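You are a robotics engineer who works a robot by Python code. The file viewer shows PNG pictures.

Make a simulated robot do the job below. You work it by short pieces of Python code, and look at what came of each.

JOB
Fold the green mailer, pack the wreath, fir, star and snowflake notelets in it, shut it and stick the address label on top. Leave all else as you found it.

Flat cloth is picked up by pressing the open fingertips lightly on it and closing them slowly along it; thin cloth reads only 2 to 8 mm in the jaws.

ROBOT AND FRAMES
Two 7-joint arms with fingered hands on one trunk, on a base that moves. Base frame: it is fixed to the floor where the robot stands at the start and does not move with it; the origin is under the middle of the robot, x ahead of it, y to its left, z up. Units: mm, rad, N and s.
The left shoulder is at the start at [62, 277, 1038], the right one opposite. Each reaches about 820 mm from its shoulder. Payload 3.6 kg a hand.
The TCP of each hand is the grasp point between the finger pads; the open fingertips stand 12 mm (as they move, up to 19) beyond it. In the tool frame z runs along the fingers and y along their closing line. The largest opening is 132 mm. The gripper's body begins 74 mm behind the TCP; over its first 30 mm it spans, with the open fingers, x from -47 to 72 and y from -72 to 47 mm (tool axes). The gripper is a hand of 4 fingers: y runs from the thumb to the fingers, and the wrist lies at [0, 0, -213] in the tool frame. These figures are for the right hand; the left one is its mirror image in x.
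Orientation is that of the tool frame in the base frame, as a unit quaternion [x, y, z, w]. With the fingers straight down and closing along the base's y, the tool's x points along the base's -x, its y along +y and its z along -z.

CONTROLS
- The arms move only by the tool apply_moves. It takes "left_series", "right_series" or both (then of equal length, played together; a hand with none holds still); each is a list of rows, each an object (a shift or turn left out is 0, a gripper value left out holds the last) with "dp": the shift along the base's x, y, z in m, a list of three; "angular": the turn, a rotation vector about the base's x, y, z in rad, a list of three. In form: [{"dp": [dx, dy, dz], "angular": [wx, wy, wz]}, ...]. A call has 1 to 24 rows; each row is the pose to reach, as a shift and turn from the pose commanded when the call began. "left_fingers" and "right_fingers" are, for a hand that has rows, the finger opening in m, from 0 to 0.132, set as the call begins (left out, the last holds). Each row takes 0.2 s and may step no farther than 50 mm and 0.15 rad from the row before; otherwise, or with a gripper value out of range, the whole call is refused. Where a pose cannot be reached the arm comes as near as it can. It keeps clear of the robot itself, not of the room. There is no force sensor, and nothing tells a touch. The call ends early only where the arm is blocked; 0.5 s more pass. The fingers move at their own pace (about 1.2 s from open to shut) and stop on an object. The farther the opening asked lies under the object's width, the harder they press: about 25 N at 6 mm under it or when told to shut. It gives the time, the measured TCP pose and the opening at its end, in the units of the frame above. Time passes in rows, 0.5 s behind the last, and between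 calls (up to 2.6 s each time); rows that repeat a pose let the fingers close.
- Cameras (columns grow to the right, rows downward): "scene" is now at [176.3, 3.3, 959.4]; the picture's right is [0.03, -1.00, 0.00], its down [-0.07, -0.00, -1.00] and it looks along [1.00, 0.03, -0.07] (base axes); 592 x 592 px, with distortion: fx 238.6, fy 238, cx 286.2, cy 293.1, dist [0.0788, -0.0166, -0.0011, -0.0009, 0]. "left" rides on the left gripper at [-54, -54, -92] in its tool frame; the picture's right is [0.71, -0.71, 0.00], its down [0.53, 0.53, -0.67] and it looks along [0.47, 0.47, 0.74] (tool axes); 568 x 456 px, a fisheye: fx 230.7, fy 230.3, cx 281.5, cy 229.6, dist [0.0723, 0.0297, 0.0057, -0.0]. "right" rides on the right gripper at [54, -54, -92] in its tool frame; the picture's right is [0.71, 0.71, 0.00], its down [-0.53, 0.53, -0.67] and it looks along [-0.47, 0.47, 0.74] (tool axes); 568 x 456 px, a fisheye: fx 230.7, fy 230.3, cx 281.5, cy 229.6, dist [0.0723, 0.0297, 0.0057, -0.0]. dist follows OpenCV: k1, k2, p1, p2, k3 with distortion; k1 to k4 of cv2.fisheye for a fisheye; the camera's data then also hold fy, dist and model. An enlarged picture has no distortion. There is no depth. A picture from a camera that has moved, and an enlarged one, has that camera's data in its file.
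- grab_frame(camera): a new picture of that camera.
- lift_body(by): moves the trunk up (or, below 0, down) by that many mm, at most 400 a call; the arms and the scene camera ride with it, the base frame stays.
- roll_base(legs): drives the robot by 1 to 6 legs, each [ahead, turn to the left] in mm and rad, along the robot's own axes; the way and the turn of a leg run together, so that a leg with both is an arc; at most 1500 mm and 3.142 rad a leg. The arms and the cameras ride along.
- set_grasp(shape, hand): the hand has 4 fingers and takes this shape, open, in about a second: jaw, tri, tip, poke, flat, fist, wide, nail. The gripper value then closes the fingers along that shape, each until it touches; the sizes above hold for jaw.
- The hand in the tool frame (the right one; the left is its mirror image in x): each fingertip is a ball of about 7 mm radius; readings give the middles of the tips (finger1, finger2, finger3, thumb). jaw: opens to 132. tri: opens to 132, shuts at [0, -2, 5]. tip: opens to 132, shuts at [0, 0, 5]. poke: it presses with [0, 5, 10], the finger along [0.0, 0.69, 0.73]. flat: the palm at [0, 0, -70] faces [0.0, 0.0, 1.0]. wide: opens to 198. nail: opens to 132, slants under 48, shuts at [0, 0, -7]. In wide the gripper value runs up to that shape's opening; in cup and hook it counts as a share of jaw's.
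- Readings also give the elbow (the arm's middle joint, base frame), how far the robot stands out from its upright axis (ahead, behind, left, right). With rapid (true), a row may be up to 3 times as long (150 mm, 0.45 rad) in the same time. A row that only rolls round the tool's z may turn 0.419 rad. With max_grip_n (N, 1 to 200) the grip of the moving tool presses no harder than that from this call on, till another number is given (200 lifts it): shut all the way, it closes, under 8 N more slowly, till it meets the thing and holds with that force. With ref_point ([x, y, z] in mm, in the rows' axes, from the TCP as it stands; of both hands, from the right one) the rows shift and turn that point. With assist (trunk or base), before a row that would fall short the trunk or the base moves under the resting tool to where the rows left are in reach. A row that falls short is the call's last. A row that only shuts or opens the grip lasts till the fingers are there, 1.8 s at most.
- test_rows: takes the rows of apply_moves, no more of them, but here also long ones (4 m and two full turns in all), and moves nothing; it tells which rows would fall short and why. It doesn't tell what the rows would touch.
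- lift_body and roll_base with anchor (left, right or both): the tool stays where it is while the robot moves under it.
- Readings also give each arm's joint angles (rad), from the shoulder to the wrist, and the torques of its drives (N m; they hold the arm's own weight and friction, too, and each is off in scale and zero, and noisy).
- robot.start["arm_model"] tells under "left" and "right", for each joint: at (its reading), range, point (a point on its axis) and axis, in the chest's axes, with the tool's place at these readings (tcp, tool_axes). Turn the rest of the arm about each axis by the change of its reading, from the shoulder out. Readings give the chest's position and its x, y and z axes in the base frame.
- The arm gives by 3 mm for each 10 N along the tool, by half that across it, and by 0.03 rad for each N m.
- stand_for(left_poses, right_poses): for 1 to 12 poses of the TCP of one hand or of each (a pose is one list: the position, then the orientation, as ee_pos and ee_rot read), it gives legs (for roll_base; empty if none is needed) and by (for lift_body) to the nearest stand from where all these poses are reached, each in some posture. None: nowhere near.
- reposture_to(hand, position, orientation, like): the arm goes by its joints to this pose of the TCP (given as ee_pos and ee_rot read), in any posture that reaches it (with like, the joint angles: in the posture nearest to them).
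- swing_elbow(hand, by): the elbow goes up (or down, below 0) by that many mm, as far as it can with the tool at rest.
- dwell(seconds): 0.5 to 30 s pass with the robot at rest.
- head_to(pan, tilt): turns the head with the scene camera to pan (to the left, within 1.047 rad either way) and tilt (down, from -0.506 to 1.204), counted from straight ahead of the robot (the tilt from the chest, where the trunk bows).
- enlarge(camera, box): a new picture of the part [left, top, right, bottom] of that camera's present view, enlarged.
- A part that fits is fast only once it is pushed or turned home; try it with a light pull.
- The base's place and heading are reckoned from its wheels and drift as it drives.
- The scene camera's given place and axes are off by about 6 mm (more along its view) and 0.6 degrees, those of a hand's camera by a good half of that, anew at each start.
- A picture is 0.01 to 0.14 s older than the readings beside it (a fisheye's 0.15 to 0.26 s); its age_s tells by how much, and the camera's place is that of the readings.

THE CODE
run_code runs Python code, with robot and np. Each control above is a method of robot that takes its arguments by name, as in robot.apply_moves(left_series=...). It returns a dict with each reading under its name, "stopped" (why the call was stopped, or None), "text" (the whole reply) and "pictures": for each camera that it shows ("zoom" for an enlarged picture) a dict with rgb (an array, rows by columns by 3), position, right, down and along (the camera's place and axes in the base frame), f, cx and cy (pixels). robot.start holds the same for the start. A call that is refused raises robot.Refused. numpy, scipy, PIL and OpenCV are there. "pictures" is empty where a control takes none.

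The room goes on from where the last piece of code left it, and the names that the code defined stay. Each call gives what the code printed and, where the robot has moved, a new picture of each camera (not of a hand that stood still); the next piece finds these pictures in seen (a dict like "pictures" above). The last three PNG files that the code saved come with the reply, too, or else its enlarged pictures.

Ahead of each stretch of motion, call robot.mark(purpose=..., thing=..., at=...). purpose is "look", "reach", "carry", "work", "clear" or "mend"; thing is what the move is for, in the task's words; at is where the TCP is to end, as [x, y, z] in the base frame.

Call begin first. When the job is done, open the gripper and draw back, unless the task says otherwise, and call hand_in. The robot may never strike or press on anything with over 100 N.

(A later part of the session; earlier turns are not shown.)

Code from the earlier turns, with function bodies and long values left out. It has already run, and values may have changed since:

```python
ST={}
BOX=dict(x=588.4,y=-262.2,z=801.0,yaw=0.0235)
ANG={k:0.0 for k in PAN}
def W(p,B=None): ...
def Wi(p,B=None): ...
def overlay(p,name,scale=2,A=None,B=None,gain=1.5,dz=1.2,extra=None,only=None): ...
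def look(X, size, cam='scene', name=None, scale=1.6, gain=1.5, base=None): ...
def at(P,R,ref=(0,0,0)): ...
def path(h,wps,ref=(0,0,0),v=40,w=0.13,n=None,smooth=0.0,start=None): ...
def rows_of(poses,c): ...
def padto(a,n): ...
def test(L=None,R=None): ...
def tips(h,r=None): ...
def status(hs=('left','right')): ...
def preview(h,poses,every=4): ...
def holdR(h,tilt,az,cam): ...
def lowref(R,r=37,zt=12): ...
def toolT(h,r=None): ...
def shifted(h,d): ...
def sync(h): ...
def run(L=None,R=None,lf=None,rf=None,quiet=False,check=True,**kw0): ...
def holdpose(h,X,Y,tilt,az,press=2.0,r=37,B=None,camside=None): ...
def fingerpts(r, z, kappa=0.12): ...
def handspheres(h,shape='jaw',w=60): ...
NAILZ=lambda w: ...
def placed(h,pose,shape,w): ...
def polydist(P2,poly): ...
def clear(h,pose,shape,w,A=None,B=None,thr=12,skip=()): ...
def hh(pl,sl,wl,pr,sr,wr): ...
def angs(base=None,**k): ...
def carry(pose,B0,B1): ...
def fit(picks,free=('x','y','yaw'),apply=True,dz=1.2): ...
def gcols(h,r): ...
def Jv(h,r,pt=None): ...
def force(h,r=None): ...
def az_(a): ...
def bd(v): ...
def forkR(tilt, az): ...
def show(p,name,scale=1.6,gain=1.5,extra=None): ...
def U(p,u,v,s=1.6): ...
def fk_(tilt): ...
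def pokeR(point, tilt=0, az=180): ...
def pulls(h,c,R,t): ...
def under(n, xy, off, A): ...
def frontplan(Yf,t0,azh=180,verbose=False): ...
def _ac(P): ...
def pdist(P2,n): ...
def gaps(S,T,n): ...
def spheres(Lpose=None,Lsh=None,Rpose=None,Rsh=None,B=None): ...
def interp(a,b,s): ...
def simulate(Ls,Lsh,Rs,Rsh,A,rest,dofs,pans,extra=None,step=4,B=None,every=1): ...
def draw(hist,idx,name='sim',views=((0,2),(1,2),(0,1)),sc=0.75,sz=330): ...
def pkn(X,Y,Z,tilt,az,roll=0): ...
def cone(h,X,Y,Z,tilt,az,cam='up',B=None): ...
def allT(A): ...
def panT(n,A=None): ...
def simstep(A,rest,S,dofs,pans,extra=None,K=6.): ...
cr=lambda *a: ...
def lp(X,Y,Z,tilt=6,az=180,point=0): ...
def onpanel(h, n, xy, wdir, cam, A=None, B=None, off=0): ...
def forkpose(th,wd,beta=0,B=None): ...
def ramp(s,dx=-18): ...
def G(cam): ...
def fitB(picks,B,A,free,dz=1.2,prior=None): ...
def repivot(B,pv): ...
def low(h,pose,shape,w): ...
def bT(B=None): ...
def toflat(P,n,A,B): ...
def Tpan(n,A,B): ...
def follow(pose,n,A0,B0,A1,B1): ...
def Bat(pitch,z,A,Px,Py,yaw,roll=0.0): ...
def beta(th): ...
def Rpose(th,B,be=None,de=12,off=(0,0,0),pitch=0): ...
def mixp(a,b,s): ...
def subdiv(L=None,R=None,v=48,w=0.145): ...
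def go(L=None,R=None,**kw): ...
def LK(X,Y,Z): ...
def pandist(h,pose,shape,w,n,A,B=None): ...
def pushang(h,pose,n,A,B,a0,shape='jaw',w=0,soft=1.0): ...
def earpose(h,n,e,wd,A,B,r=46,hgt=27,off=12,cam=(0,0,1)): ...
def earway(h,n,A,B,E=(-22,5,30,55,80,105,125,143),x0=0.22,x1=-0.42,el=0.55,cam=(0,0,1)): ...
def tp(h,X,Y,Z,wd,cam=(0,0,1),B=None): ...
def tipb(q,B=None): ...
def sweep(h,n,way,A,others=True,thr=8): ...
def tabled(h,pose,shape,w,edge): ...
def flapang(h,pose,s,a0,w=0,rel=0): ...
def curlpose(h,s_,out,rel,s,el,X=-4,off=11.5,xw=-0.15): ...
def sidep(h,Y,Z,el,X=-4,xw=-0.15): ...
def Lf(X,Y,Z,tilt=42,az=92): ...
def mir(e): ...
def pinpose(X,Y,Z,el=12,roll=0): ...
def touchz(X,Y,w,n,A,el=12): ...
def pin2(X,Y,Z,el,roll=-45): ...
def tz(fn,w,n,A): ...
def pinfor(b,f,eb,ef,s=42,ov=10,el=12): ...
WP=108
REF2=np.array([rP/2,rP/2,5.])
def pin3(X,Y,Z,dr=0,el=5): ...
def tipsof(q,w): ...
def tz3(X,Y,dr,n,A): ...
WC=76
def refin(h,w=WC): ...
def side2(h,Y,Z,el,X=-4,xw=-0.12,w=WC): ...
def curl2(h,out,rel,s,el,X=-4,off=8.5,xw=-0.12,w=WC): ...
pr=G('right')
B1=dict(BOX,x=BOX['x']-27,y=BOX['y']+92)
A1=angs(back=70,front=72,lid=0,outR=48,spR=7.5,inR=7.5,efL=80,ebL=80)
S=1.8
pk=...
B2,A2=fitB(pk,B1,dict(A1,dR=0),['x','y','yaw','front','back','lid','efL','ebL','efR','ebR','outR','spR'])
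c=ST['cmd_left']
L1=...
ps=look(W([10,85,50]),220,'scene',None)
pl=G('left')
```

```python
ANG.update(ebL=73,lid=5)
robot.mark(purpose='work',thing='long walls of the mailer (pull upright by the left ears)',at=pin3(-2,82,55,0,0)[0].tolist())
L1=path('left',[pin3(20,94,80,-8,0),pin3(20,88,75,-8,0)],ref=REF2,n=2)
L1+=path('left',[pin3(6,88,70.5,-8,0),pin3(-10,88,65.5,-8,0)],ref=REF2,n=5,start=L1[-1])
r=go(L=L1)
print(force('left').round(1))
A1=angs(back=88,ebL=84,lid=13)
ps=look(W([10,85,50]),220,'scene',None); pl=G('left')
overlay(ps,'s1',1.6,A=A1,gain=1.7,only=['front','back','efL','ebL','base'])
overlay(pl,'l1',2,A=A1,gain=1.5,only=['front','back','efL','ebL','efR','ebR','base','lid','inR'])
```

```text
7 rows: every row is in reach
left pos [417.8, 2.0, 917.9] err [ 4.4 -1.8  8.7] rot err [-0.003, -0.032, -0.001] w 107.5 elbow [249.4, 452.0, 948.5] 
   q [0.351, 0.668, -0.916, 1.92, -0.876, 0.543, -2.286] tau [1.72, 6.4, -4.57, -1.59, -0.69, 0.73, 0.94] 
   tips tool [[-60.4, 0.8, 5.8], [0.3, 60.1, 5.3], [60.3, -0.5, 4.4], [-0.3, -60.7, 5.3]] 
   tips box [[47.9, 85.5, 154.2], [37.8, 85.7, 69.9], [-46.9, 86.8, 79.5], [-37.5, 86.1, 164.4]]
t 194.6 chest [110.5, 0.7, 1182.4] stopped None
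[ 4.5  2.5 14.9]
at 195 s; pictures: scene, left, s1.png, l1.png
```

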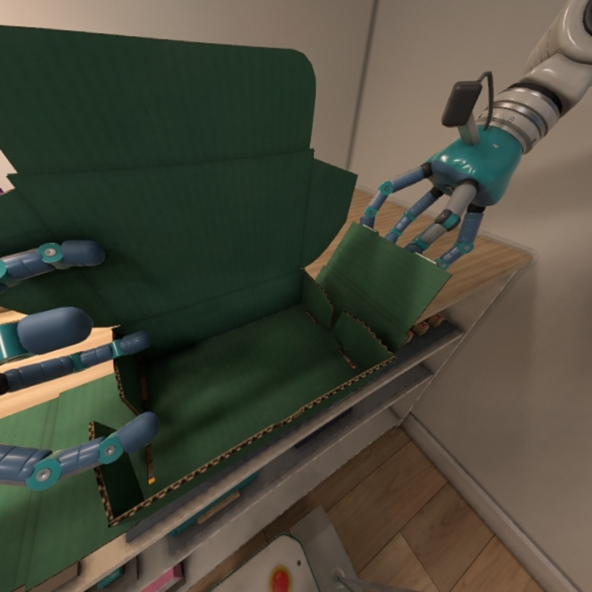

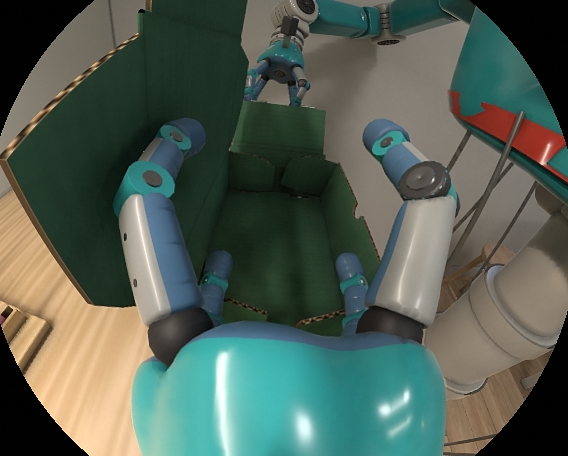

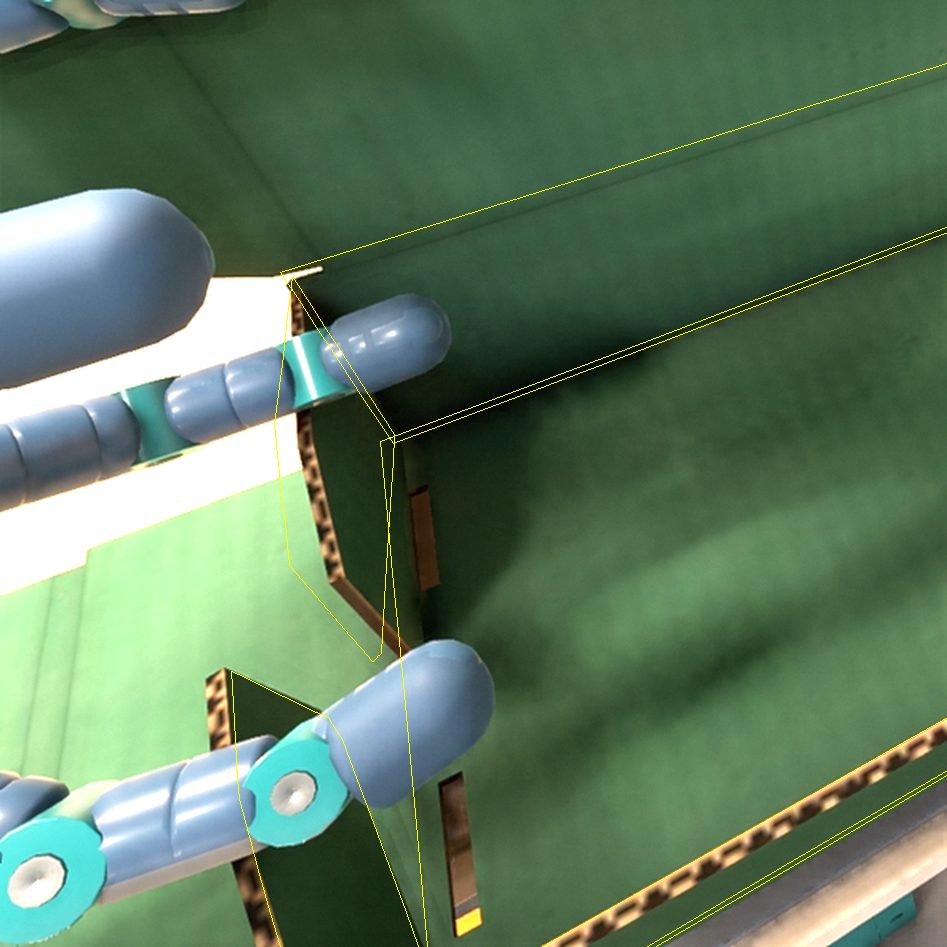

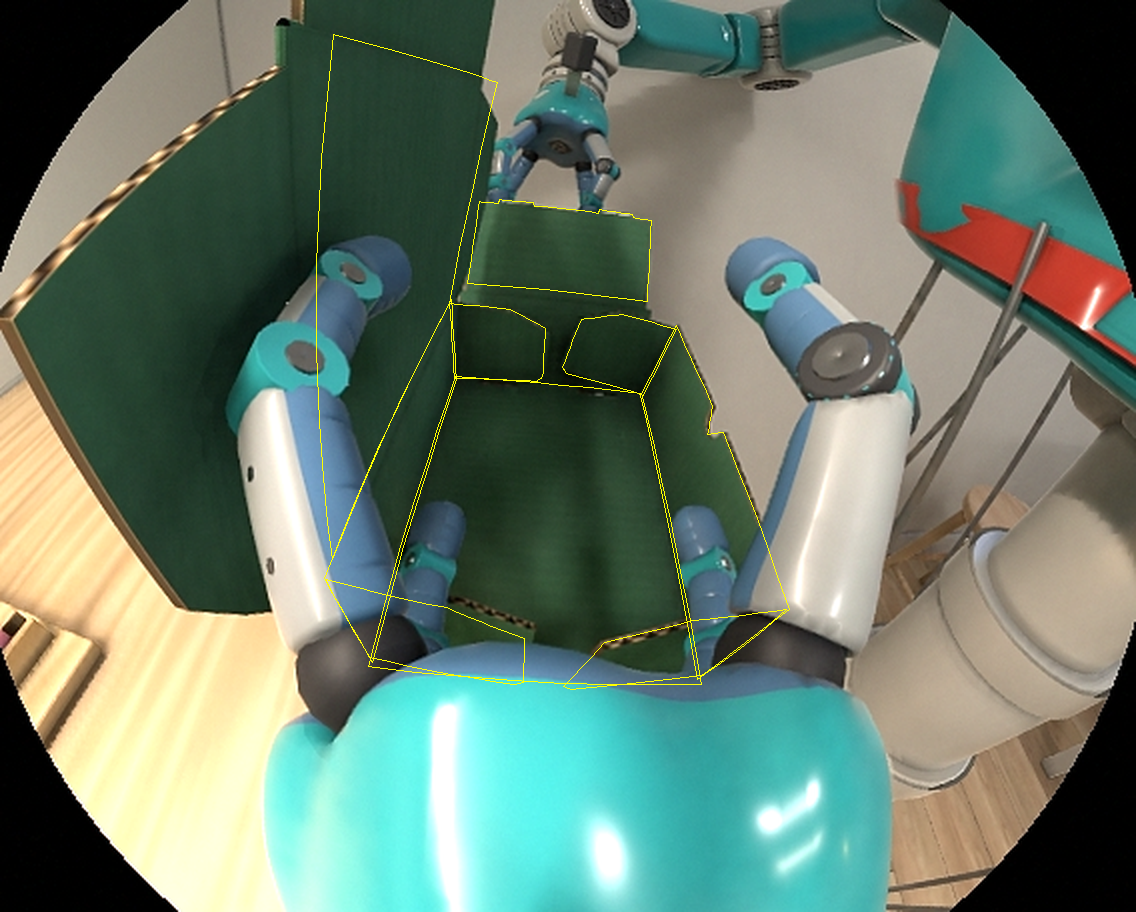

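```python
L1=path('left',[pin3(-8,87,61,-2,0),pin3(-4,82,57,0,0),pin3(-2,77,55,0,0)],ref=REF2,n=5)
r=go(L=L1)
print(force('left').round(1))
A1=angs(back=89,front=89,ebL=103,efL=95,lid=11)
ps=look(W([0,85,50]),260,'scene',None); pl=G('left')
overlay(ps,'s1',1.6,A=A1,gain=1.7,only=['front','back','efL','ebL','base'])
overlay(pl,'l1',2,A=A1,gain=1.5,only=['front','back','efL','ebL','efR','ebR','base','lid','inR'])
```

```text
5 rows: every row is in reach
left pos [415.3, -11.5, 913.2] err [-0.2 -4.3 14.1] rot err [-0.003, -0.008, -0.006] w 105.5 elbow [248.3, 438.4, 937.6] 
   q [0.344, 0.62, -0.913, 1.894, -0.929, 0.55, -2.379] tau [0.44, 9.65, -4.33, -6.28, -2.37, -0.21, 0.02] 
   tips tool [[-60.4, 0.8, 5.8], [-0.2, 59.2, 5.7], [53.7, -0.1, 7.1], [0.1, -61.2, 5.8]] 
   tips box [[40.6, 71.8, 154.7], [40.1, 71.7, 70.9], [-40.0, 70.7, 74.0], [-46.0, 72.3, 155.1]]
t 196.2 chest [108.3, -0.7, 1182.8] stopped None
[-0.3  2.4 25.6]
at 196 s; pictures: scene, left, s1.png, l1.png
```

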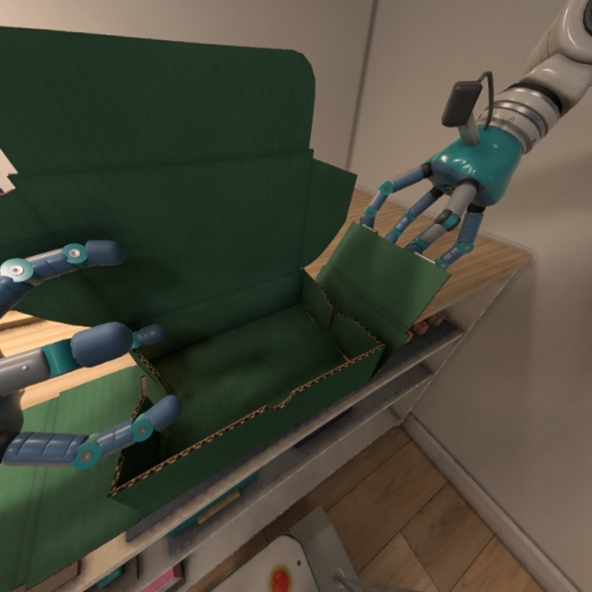

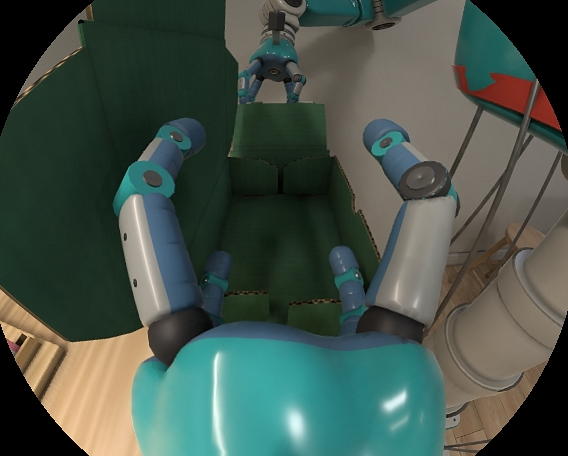

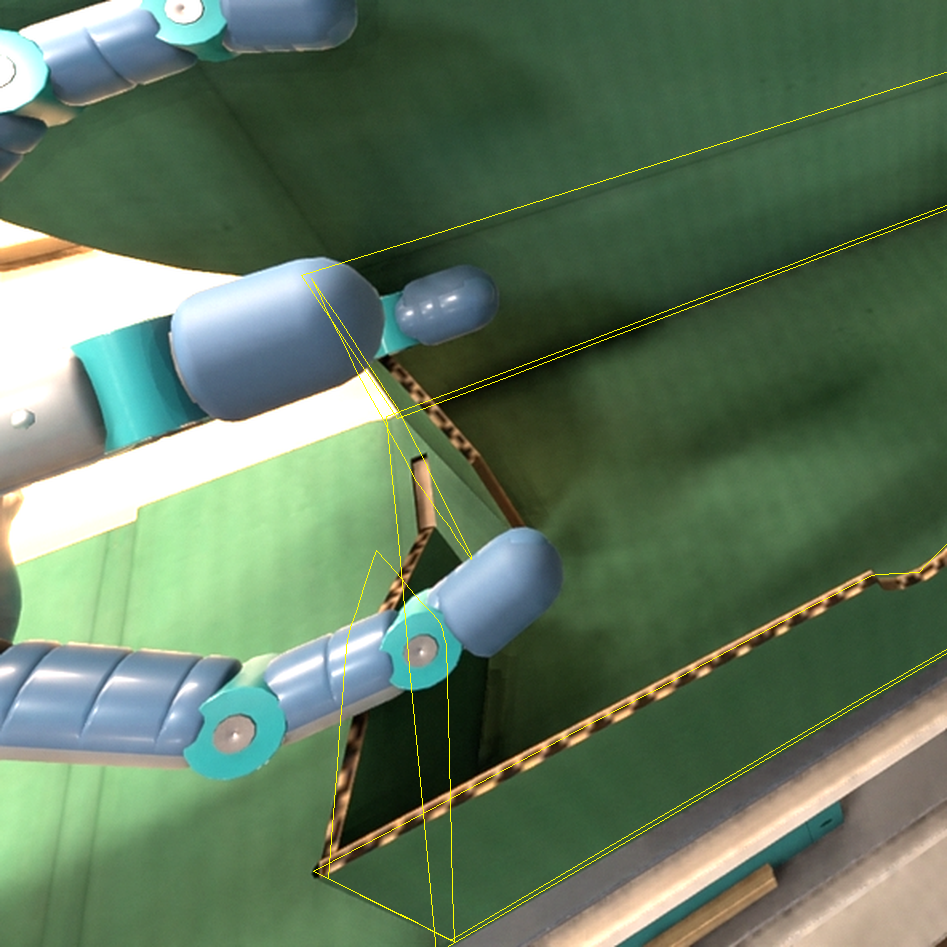

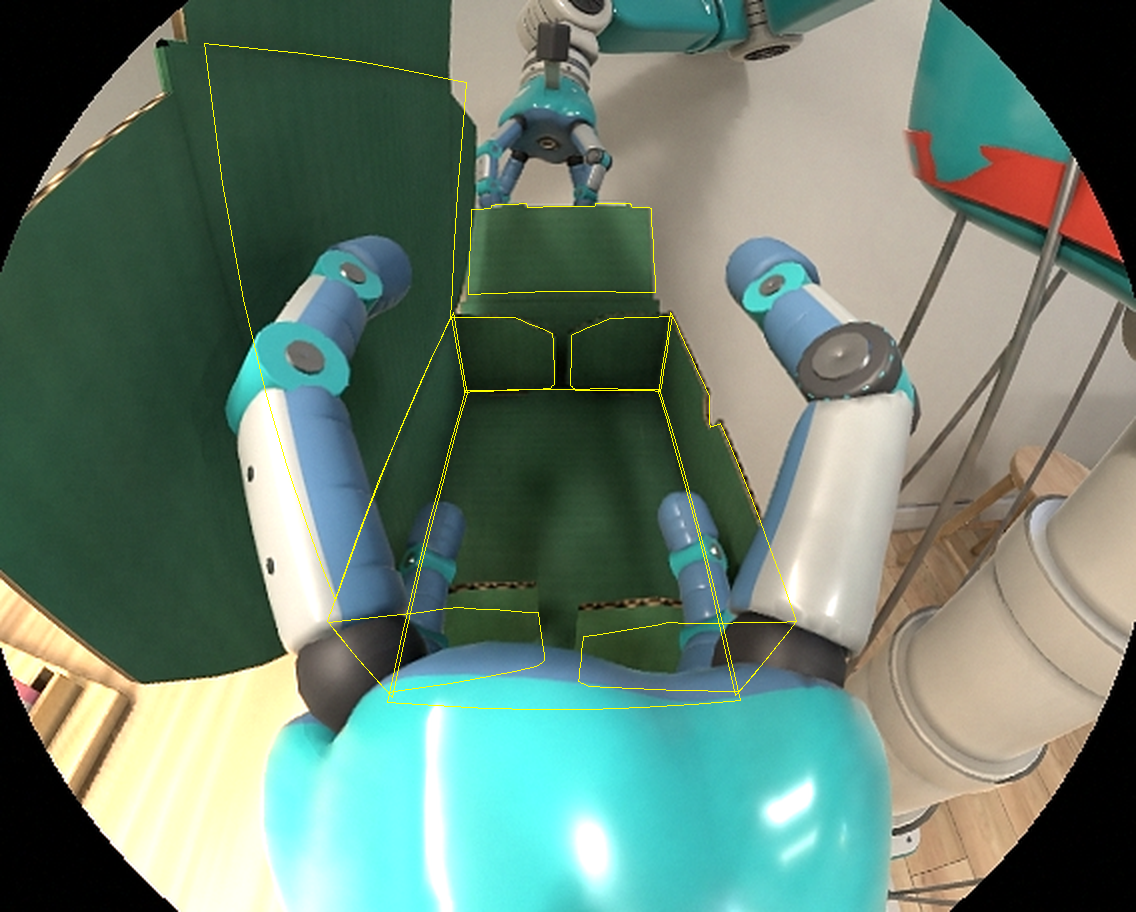

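```python
ANG.update(back=89.5,front=89.5,ebL=115,efL=108,lid=11,efR=89,ebR=89)
Lnow=(np.array(ST['r']['left_ee_pos']),ST['cmd_left'][1])
CUR=[(66,4,53,52),(77,14,49,50),(88,32,48,54)]
R1=path('right',[curl2('right',*e,X=x)[0] for e,x in zip(CUR,(2,-5,-6))],ref=refin('right'),v=16,smooth=0.4)
for i,q in enumerate(R1): print(i,Wi(q[0]+q[1]@refin('right')).round(),{k:v for k,v in clear('right',q,'jaw',WC,thr=10).items() if k[:2] in('li','dR','tu')})
robot.mark(purpose='work',thing='right side wall of the mailer',at=R1[-1][0].tolist())
r=go(R=R1)
status(['left']); print(force('left').round(1),force('right').round(1))
A1=angs(outR=88,spR=16,inR=16)
ps=look(W([0,-90,60]),200,'scene',None); pl=G('left')
overlay(ps,'s1',1.6,A=A1,gain=1.9,only=['front','back','efR','ebR','outR','inR'])
overlay(pl,'l1',2,A=A1,gain=1.7,only=['front','back','efL','ebL','efR','ebR','base','lid','inR','outR'])
```

```text
0 [   7. -173.  113.] {}
1 [   0. -160.  115.] {}
2 [  -3. -144.  118.] {}
3 [  -5. -129.  119.] {}
4 [  -6. -113.  118.] {}
5 [ -6. -97. 118.] {}
6 rows: every row is in reach
right pos [414.0, -219.2, 905.9] err [ 1.2 -4.1  2. ] rot err [0.006, -0.0, 0.003] w 71.4 elbow [207.0, -568.5, 1077.4] 
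   q [0.251, 1.241, -0.513, 2.36, 1.436, -1.019, 1.714] tau [7.18, 3.6, 3.3, 2.36, 1.53, 1.28, -0.04] 
   tips tool [[44.0, -0.2, 5.1], [0.2, 44.5, 4.8], [-44.3, -0.7, 5.7], [-0.1, -39.0, 4.5]] 
   tips box [[25.8, -103.9, 122.3], [26.6, -154.5, 85.5], [-36.3, -149.3, 79.0], [-32.4, -103.3, 115.0]]
t 198.0 chest [108.2, -1.2, 1182.9] stopped None
left pos [416.7, -6.3, 915.0] err [ 1.2  0.9 15.9] rot err [0.025, 0.022, -0.01] w 110.1 elbow [257.7, 445.9, 951.0] 
   q [0.377, 0.654, -0.935, 1.916, -0.937, 0.524, -2.311] tau [-1.5, 7.74, -8.41, -8.32, -3.59, 0.18, -0.96] 
   tips tool [[-60.4, 0.8, 5.8], [-0.5, 71.8, 2.5], [63.1, 0.2, 4.0], [0.1, -61.2, 5.8]] 
   tips box [[43.3, 75.7, 155.0], [49.2, 81.2, 62.4], [-46.3, 80.4, 70.1], [-43.3, 76.4, 158.0]]
t 198.0 chest [108.2, -1.2, 1182.9] stopped None
[ 0.2 15.2 36.7] [ -0.6 -14.4   5.3]
at 198 s; pictures: scene, right, left, s1.png, l1.png
```

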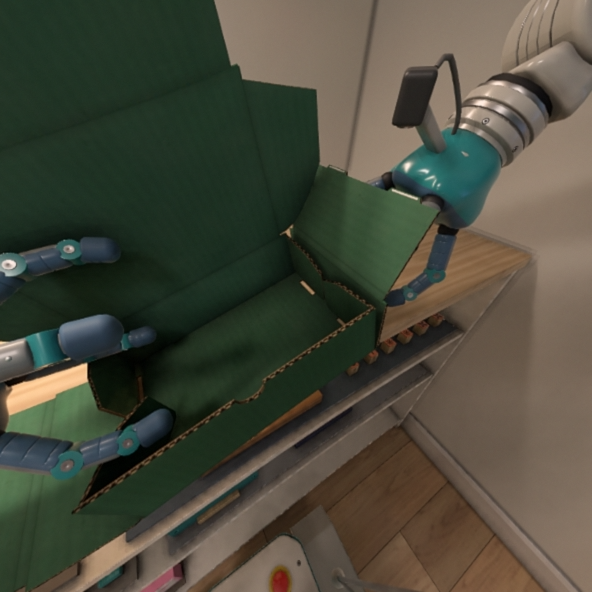

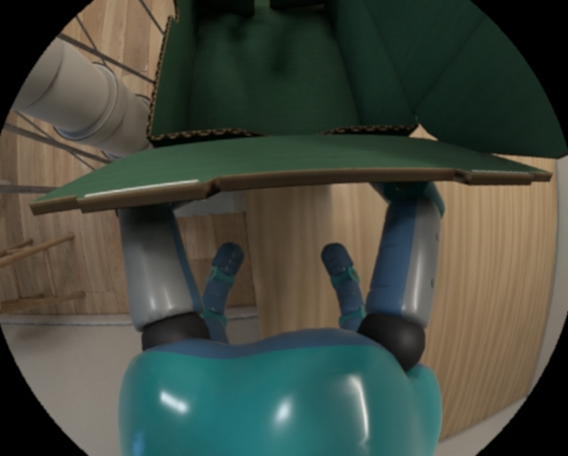

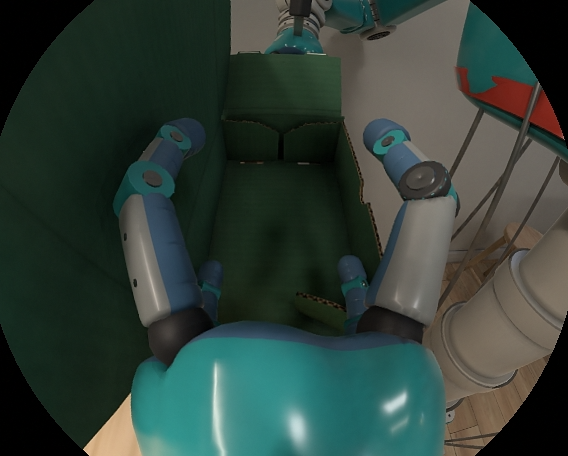

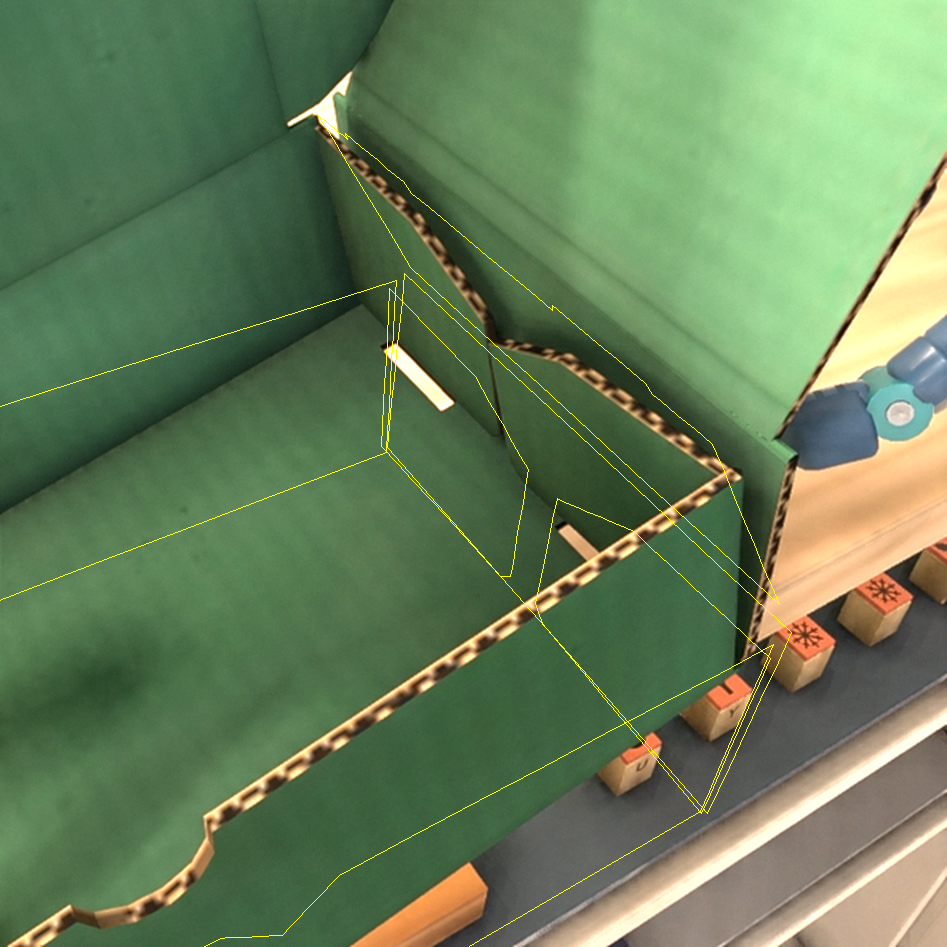

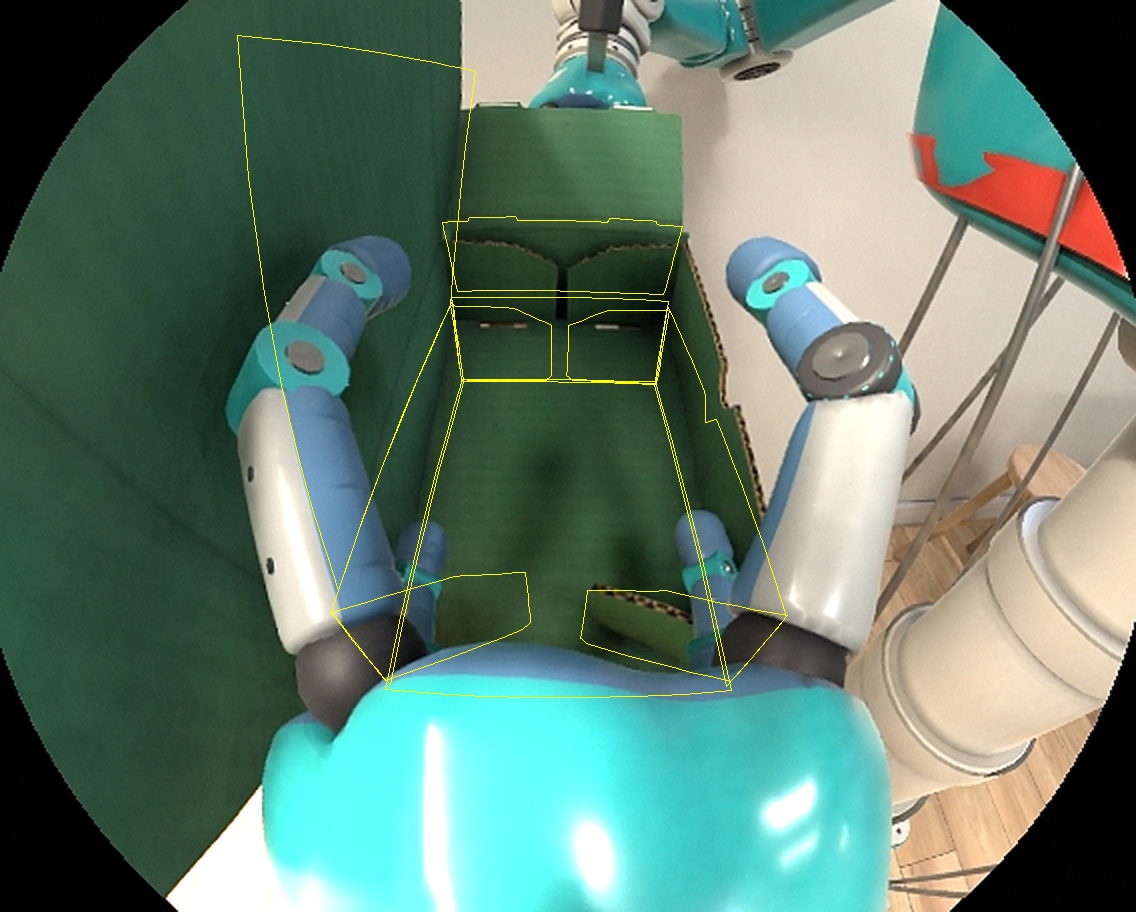

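```python
pa=look(W([60,-115,150]),130,'scene','s1',1.6,1.9)
pb=look(W([10,105,50]),230,'scene','s2',1.6,1.9)
pc=look(W([60,-110,150]),170,'right','r1',1.6,1.9)
```

```text
at 198 s; pictures: s1.png, s2.png, r1.png
```

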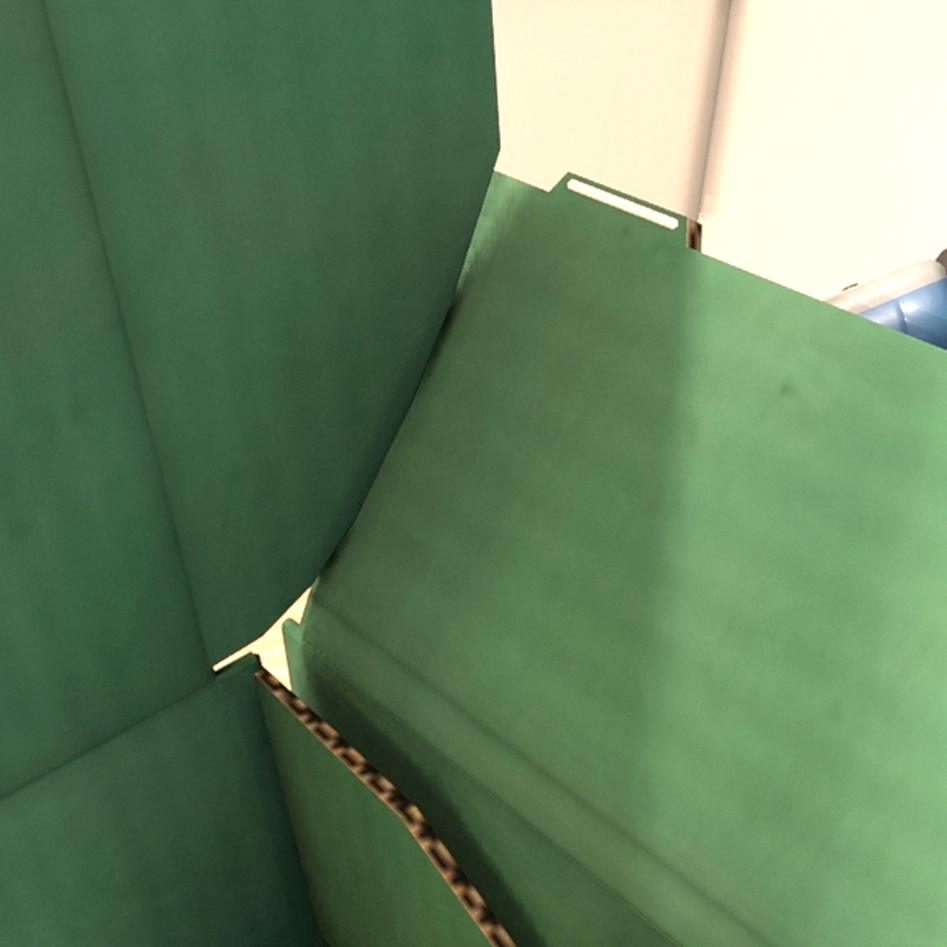

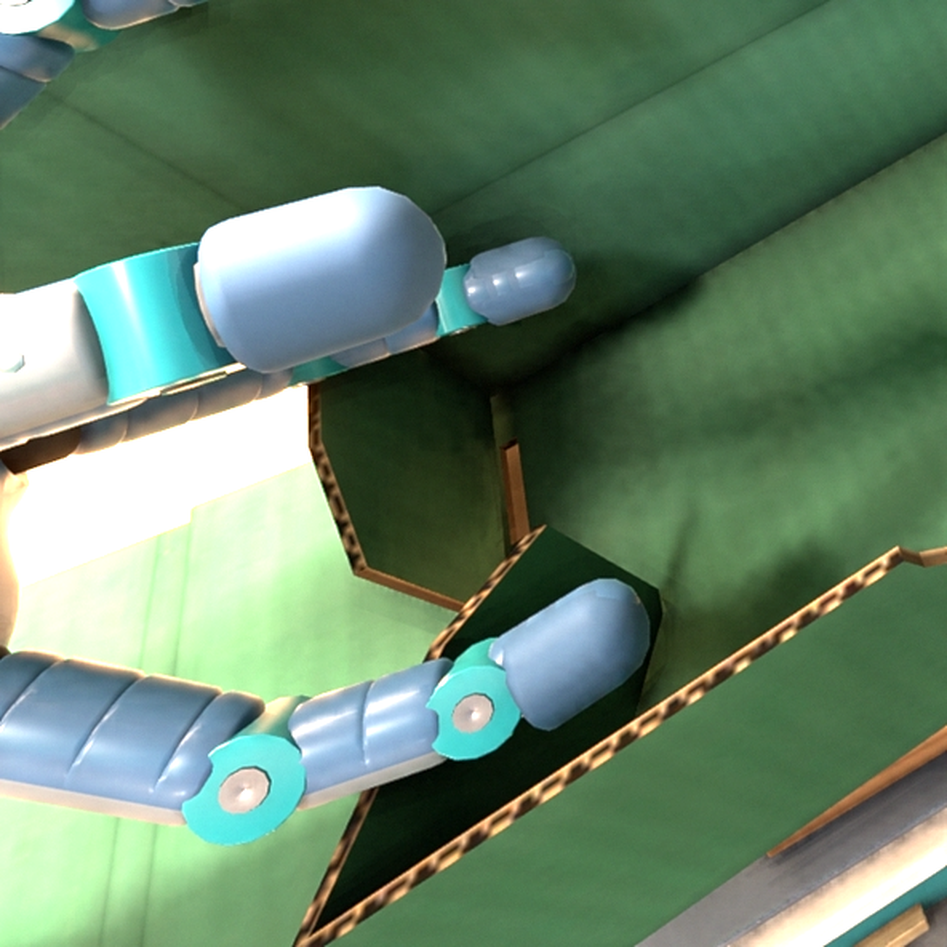

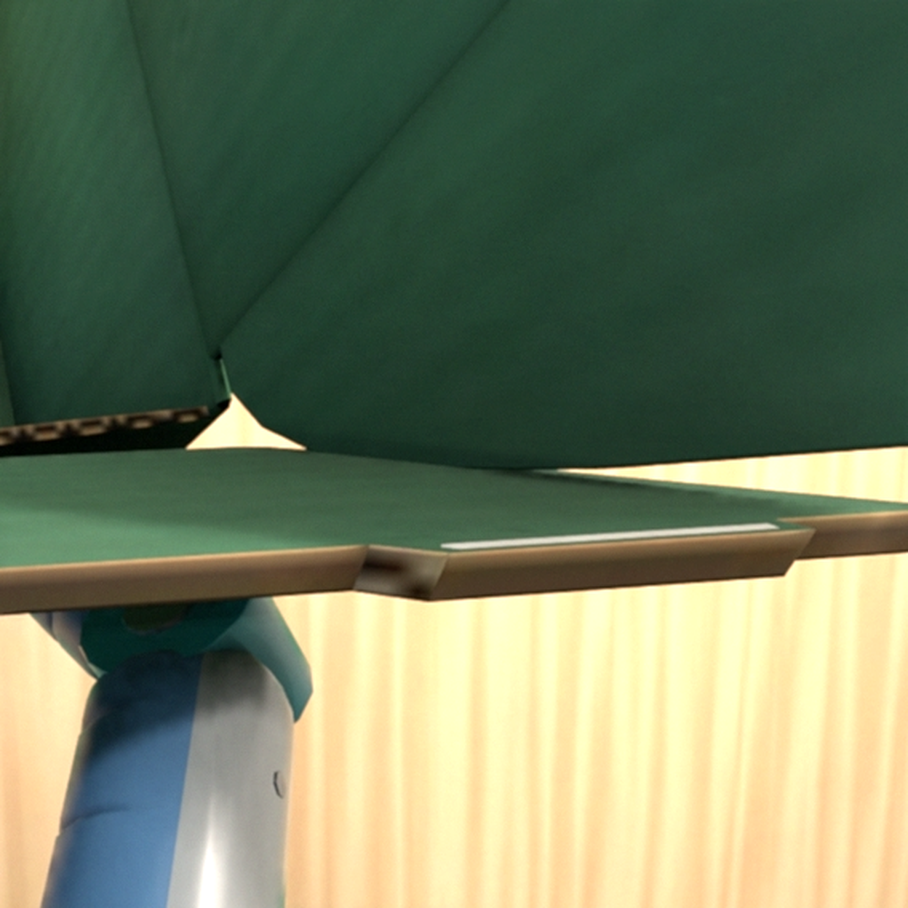

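```python
R1=path('right',[side2('right',112,112,54,X=-6),side2('right',135,110,53,X=-6),curl2('right',63,2,50,50,X=-6)[0]],ref=refin('right'),n=7,smooth=0.3)
L1=path('left',[pin3(-2,72,58,0,0)],ref=REF2,n=3)
L1+=path('left',[pin3(-1,74,80,0,0),pin3(8,86,93,-5,0),pin3(20,97,89,-8,0)],ref=REF2,n=5,start=L1[-1],smooth=0.3)
robot.mark(purpose='mend',thing='mailer (let it down, pin the left ears anew)',at=L1[-1][0].tolist())
r=go(L=L1,R=R1)
A1=angs(back=67,front=78,ebL=76,efL=80,outR=63,spR=1,inR=1,lid=10)
ps=look(W([0,0,40]),420,'scene',None); pl=G('left')
overlay(ps,'s1',1.8,A=A1,gain=1.7)
overlay(pl,'l1',2,A=A1,gain=1.5)
```

```text
8 rows: every row is in reach
left pos [443.0, 12.0, 933.7] err [-0.3 -1.   1. ] rot err [-0.002, 0.003, -0.002] w 108.4 elbow [263.8, 452.2, 958.4] 
   q [0.403, 0.686, -0.873, 1.892, -0.843, 0.583, -2.215] tau [8.6, 2.59, 2.15, 3.43, 0.3, -0.08, 0.0] 
   tips tool [[-60.4, 0.8, 5.8], [-0.1, 60.1, 5.2], [61.2, -0.3, 4.6], [0.1, -61.2, 5.8]] 
   tips box [[74.5, 95.1, 168.3], [61.8, 95.6, 84.7], [-23.5, 96.4, 96.3], [-11.1, 95.4, 181.6]]
right pos [413.6, -290.8, 889.3] err [ 0.1  0.5 -1. ] rot err [-0.002, -0.003, -0.006] w 75.9 elbow [153.6, -587.2, 1118.0] 
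   q [-0.01, 1.389, -0.347, 2.208, 1.756, -0.885, 1.274] tau [5.39, 11.58, 5.97, 0.15, 0.34, 0.39, -0.03] 
   tips tool [[45.0, 0.1, 5.0], [0.2, 44.5, 4.8], [-44.3, -0.7, 5.7], [0.5, -44.5, 4.5]] 
   tips box [[25.9, -176.6, 107.9], [25.4, -225.1, 67.5], [-37.4, -218.9, 61.2], [-36.7, -171.7, 102.4]]
t 200.7 chest [110.6, -0.2, 1182.2] stopped None
at 201 s; pictures: scene, right, left, s1.png, l1.png
```

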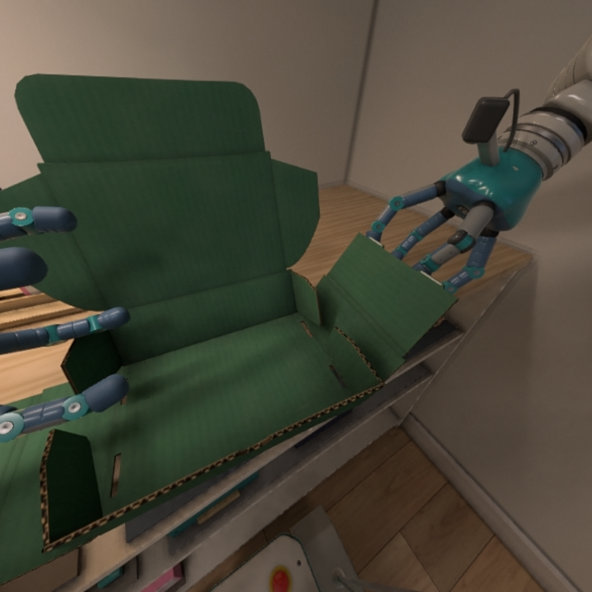

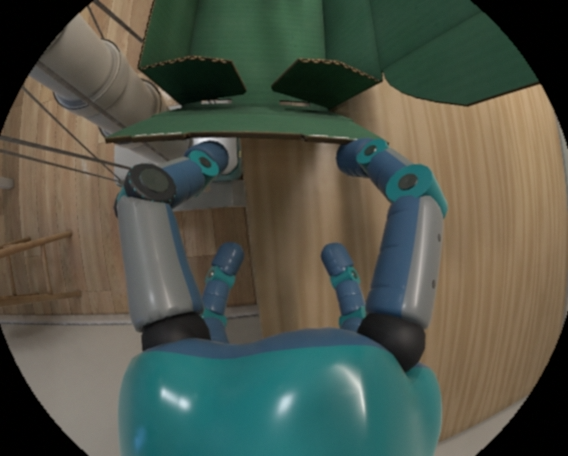

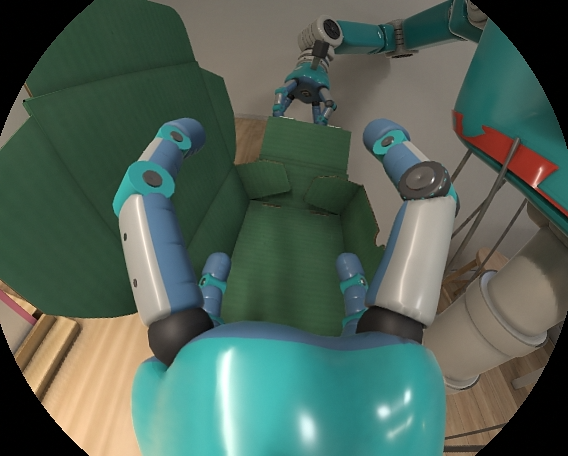

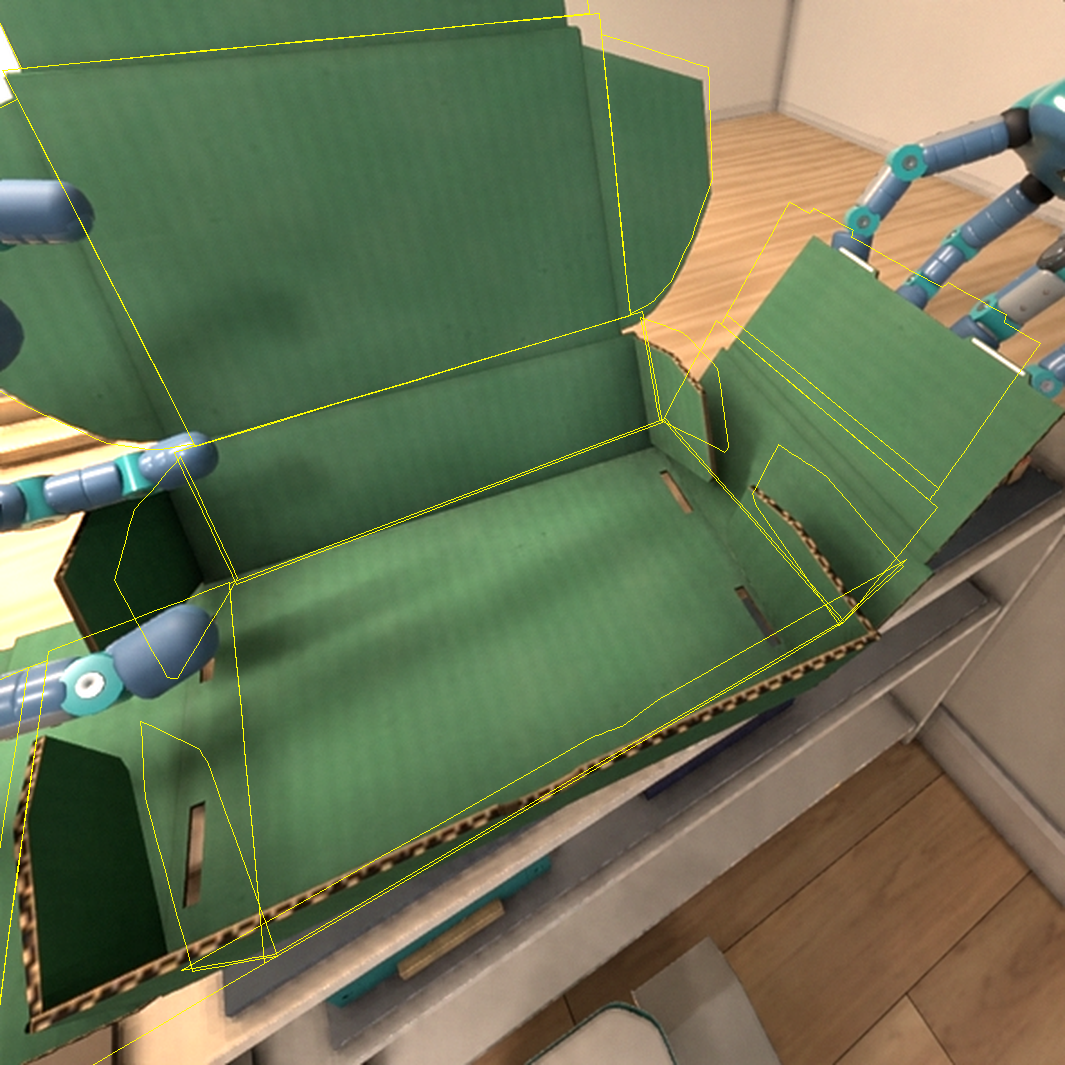

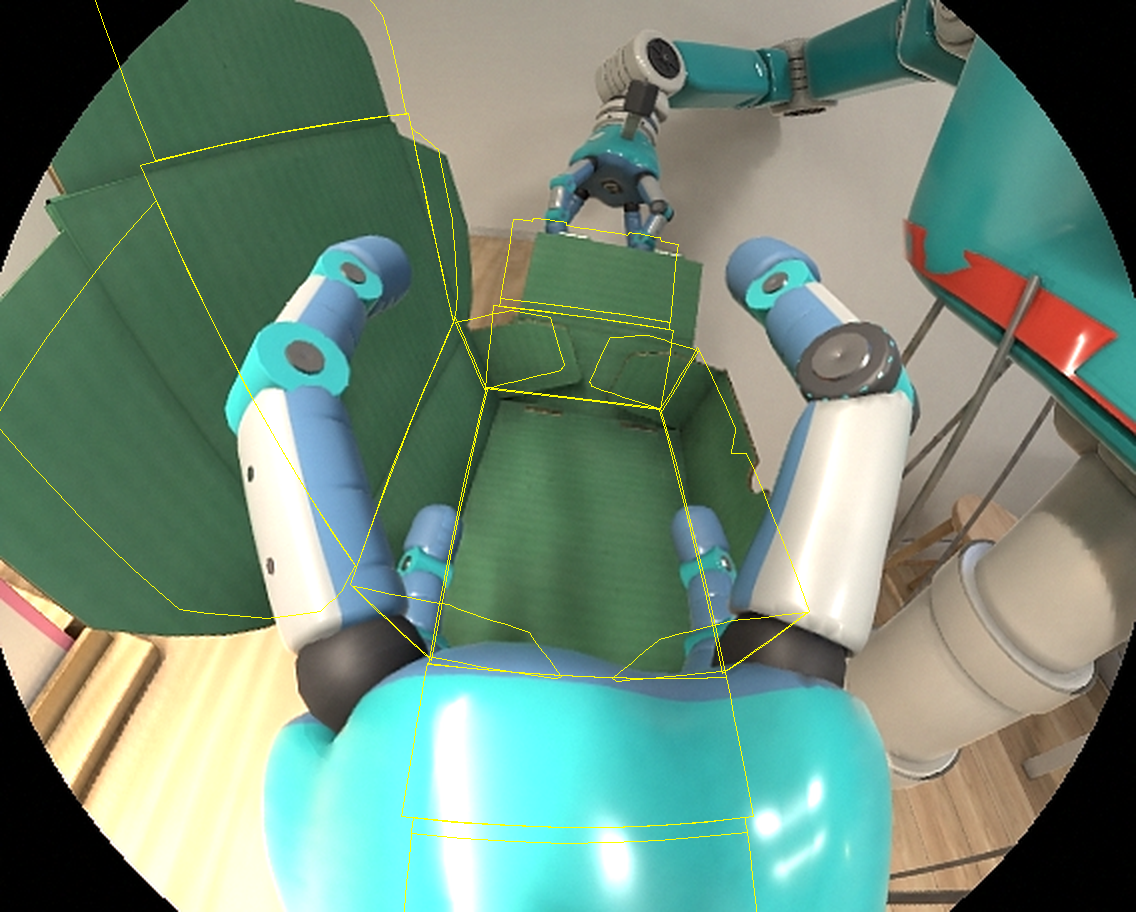

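```python
S=1.8
pk=[(ps,197,803,S,'base',(-23,107)),(ps,191,906,S,'base',(-52,107)),(ps,207,681,S,'base',(23,107)),(ps,665,472,S,'base',(52,-107)),(ps,688,511,S,'base',(23,-107)),(ps,739,589,S,'base',(-23,-107)),(ps,776,643,S,'base',(-52,-107)),
(ps,37,1024,S,'front',(-135.7,110.5),0),(ps,879,634,S,'front',(-135.7,-110.5),0),(ps,41,739,S,'efL',(-118.4,177),0),(ps,59,579,S,'ebL',(118.4,177),0),(ps,754,489,S,'efR',(-118.4,-177),0),(ps,712,477,S,'ebR',(78,-177),0),
(ps,811,236,S,'inR',(65,-247.7)),(ps,719,349,S,'outR',(72.5,-179)),(ps,932,573,S,'outR',(-72,-179)),(ps,630,331,S,'back',(137.4,-110.5)),(ps,703,81,S,'dR',(249.5,-158)),
(pl,537,234,2,'inR',(65,-247.7)),(pl,702,263,2,'inR',(-65,-247.7)),(pl,446,155,2,'dR',(249.5,-158)),(pl,722,368,2,'front',(-135.7,-110.5),0),(ps,580,28,S,'lid',(276,-102.8)),(pl,47,202,2,'lid',(276,102.8))]
B2,A2=fitB(pk,BOX,dict(A1,dR=0),['x','y','yaw','front','back','lid','efL','ebL','efR','ebR','outR','spR','dR'])
overlay(ps,'s1',1.8,A=A2,B=B2,gain=1.7);overlay(pl,'l1',2,A=A2,B=B2,gain=1.5)
print(Wi(tips('left'),B2).round(1),Wi(tips('right'),B2).round(1))
EDGE=lambda y: 381+(y+11)*(-0.036)
for Y in (-113,0,113,250): 
    P=W([0,Y,0],B2); print(Y,round(EDGE(P[1])-P[0],1))
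```

```text
{'x': 414.1, 'y': -68.7, 'yaw': -0.0783, 'front': 78.5, 'back': 65.3, 'lid': 5.0, 'efL': 78.8, 'ebL': 79.1, 'efR': 90.9, 'ebR': 89.5, 'outR': 57.7, 'spR': -2.0, 'dR': 4.6} res mm [1.1 0.4 1.4 1.4 0.6 1.5 0.4 1.  1.7 1.  0.3 1.2 0.3 1.  1.6 1.7 2.2 1.2 2.1 0.7 1.1 2.3 0.7 0.8]
[[ 71.6  81.2 168.3]
 [ 58.9  80.5  84.7]
 [-26.1  73.9  96.3]
 [-13.7  73.9 181.6]] [[  46.9 -193.8  107.9]
 [  50.7 -242.2   67.5]
 [ -12.4 -241.5   61.2]
 [ -15.8 -194.3  102.4]]
-113 -18.1
0 -31.0
113 -43.9
250 -59.6
at 201 s; pictures: s1.png, l1.png
```

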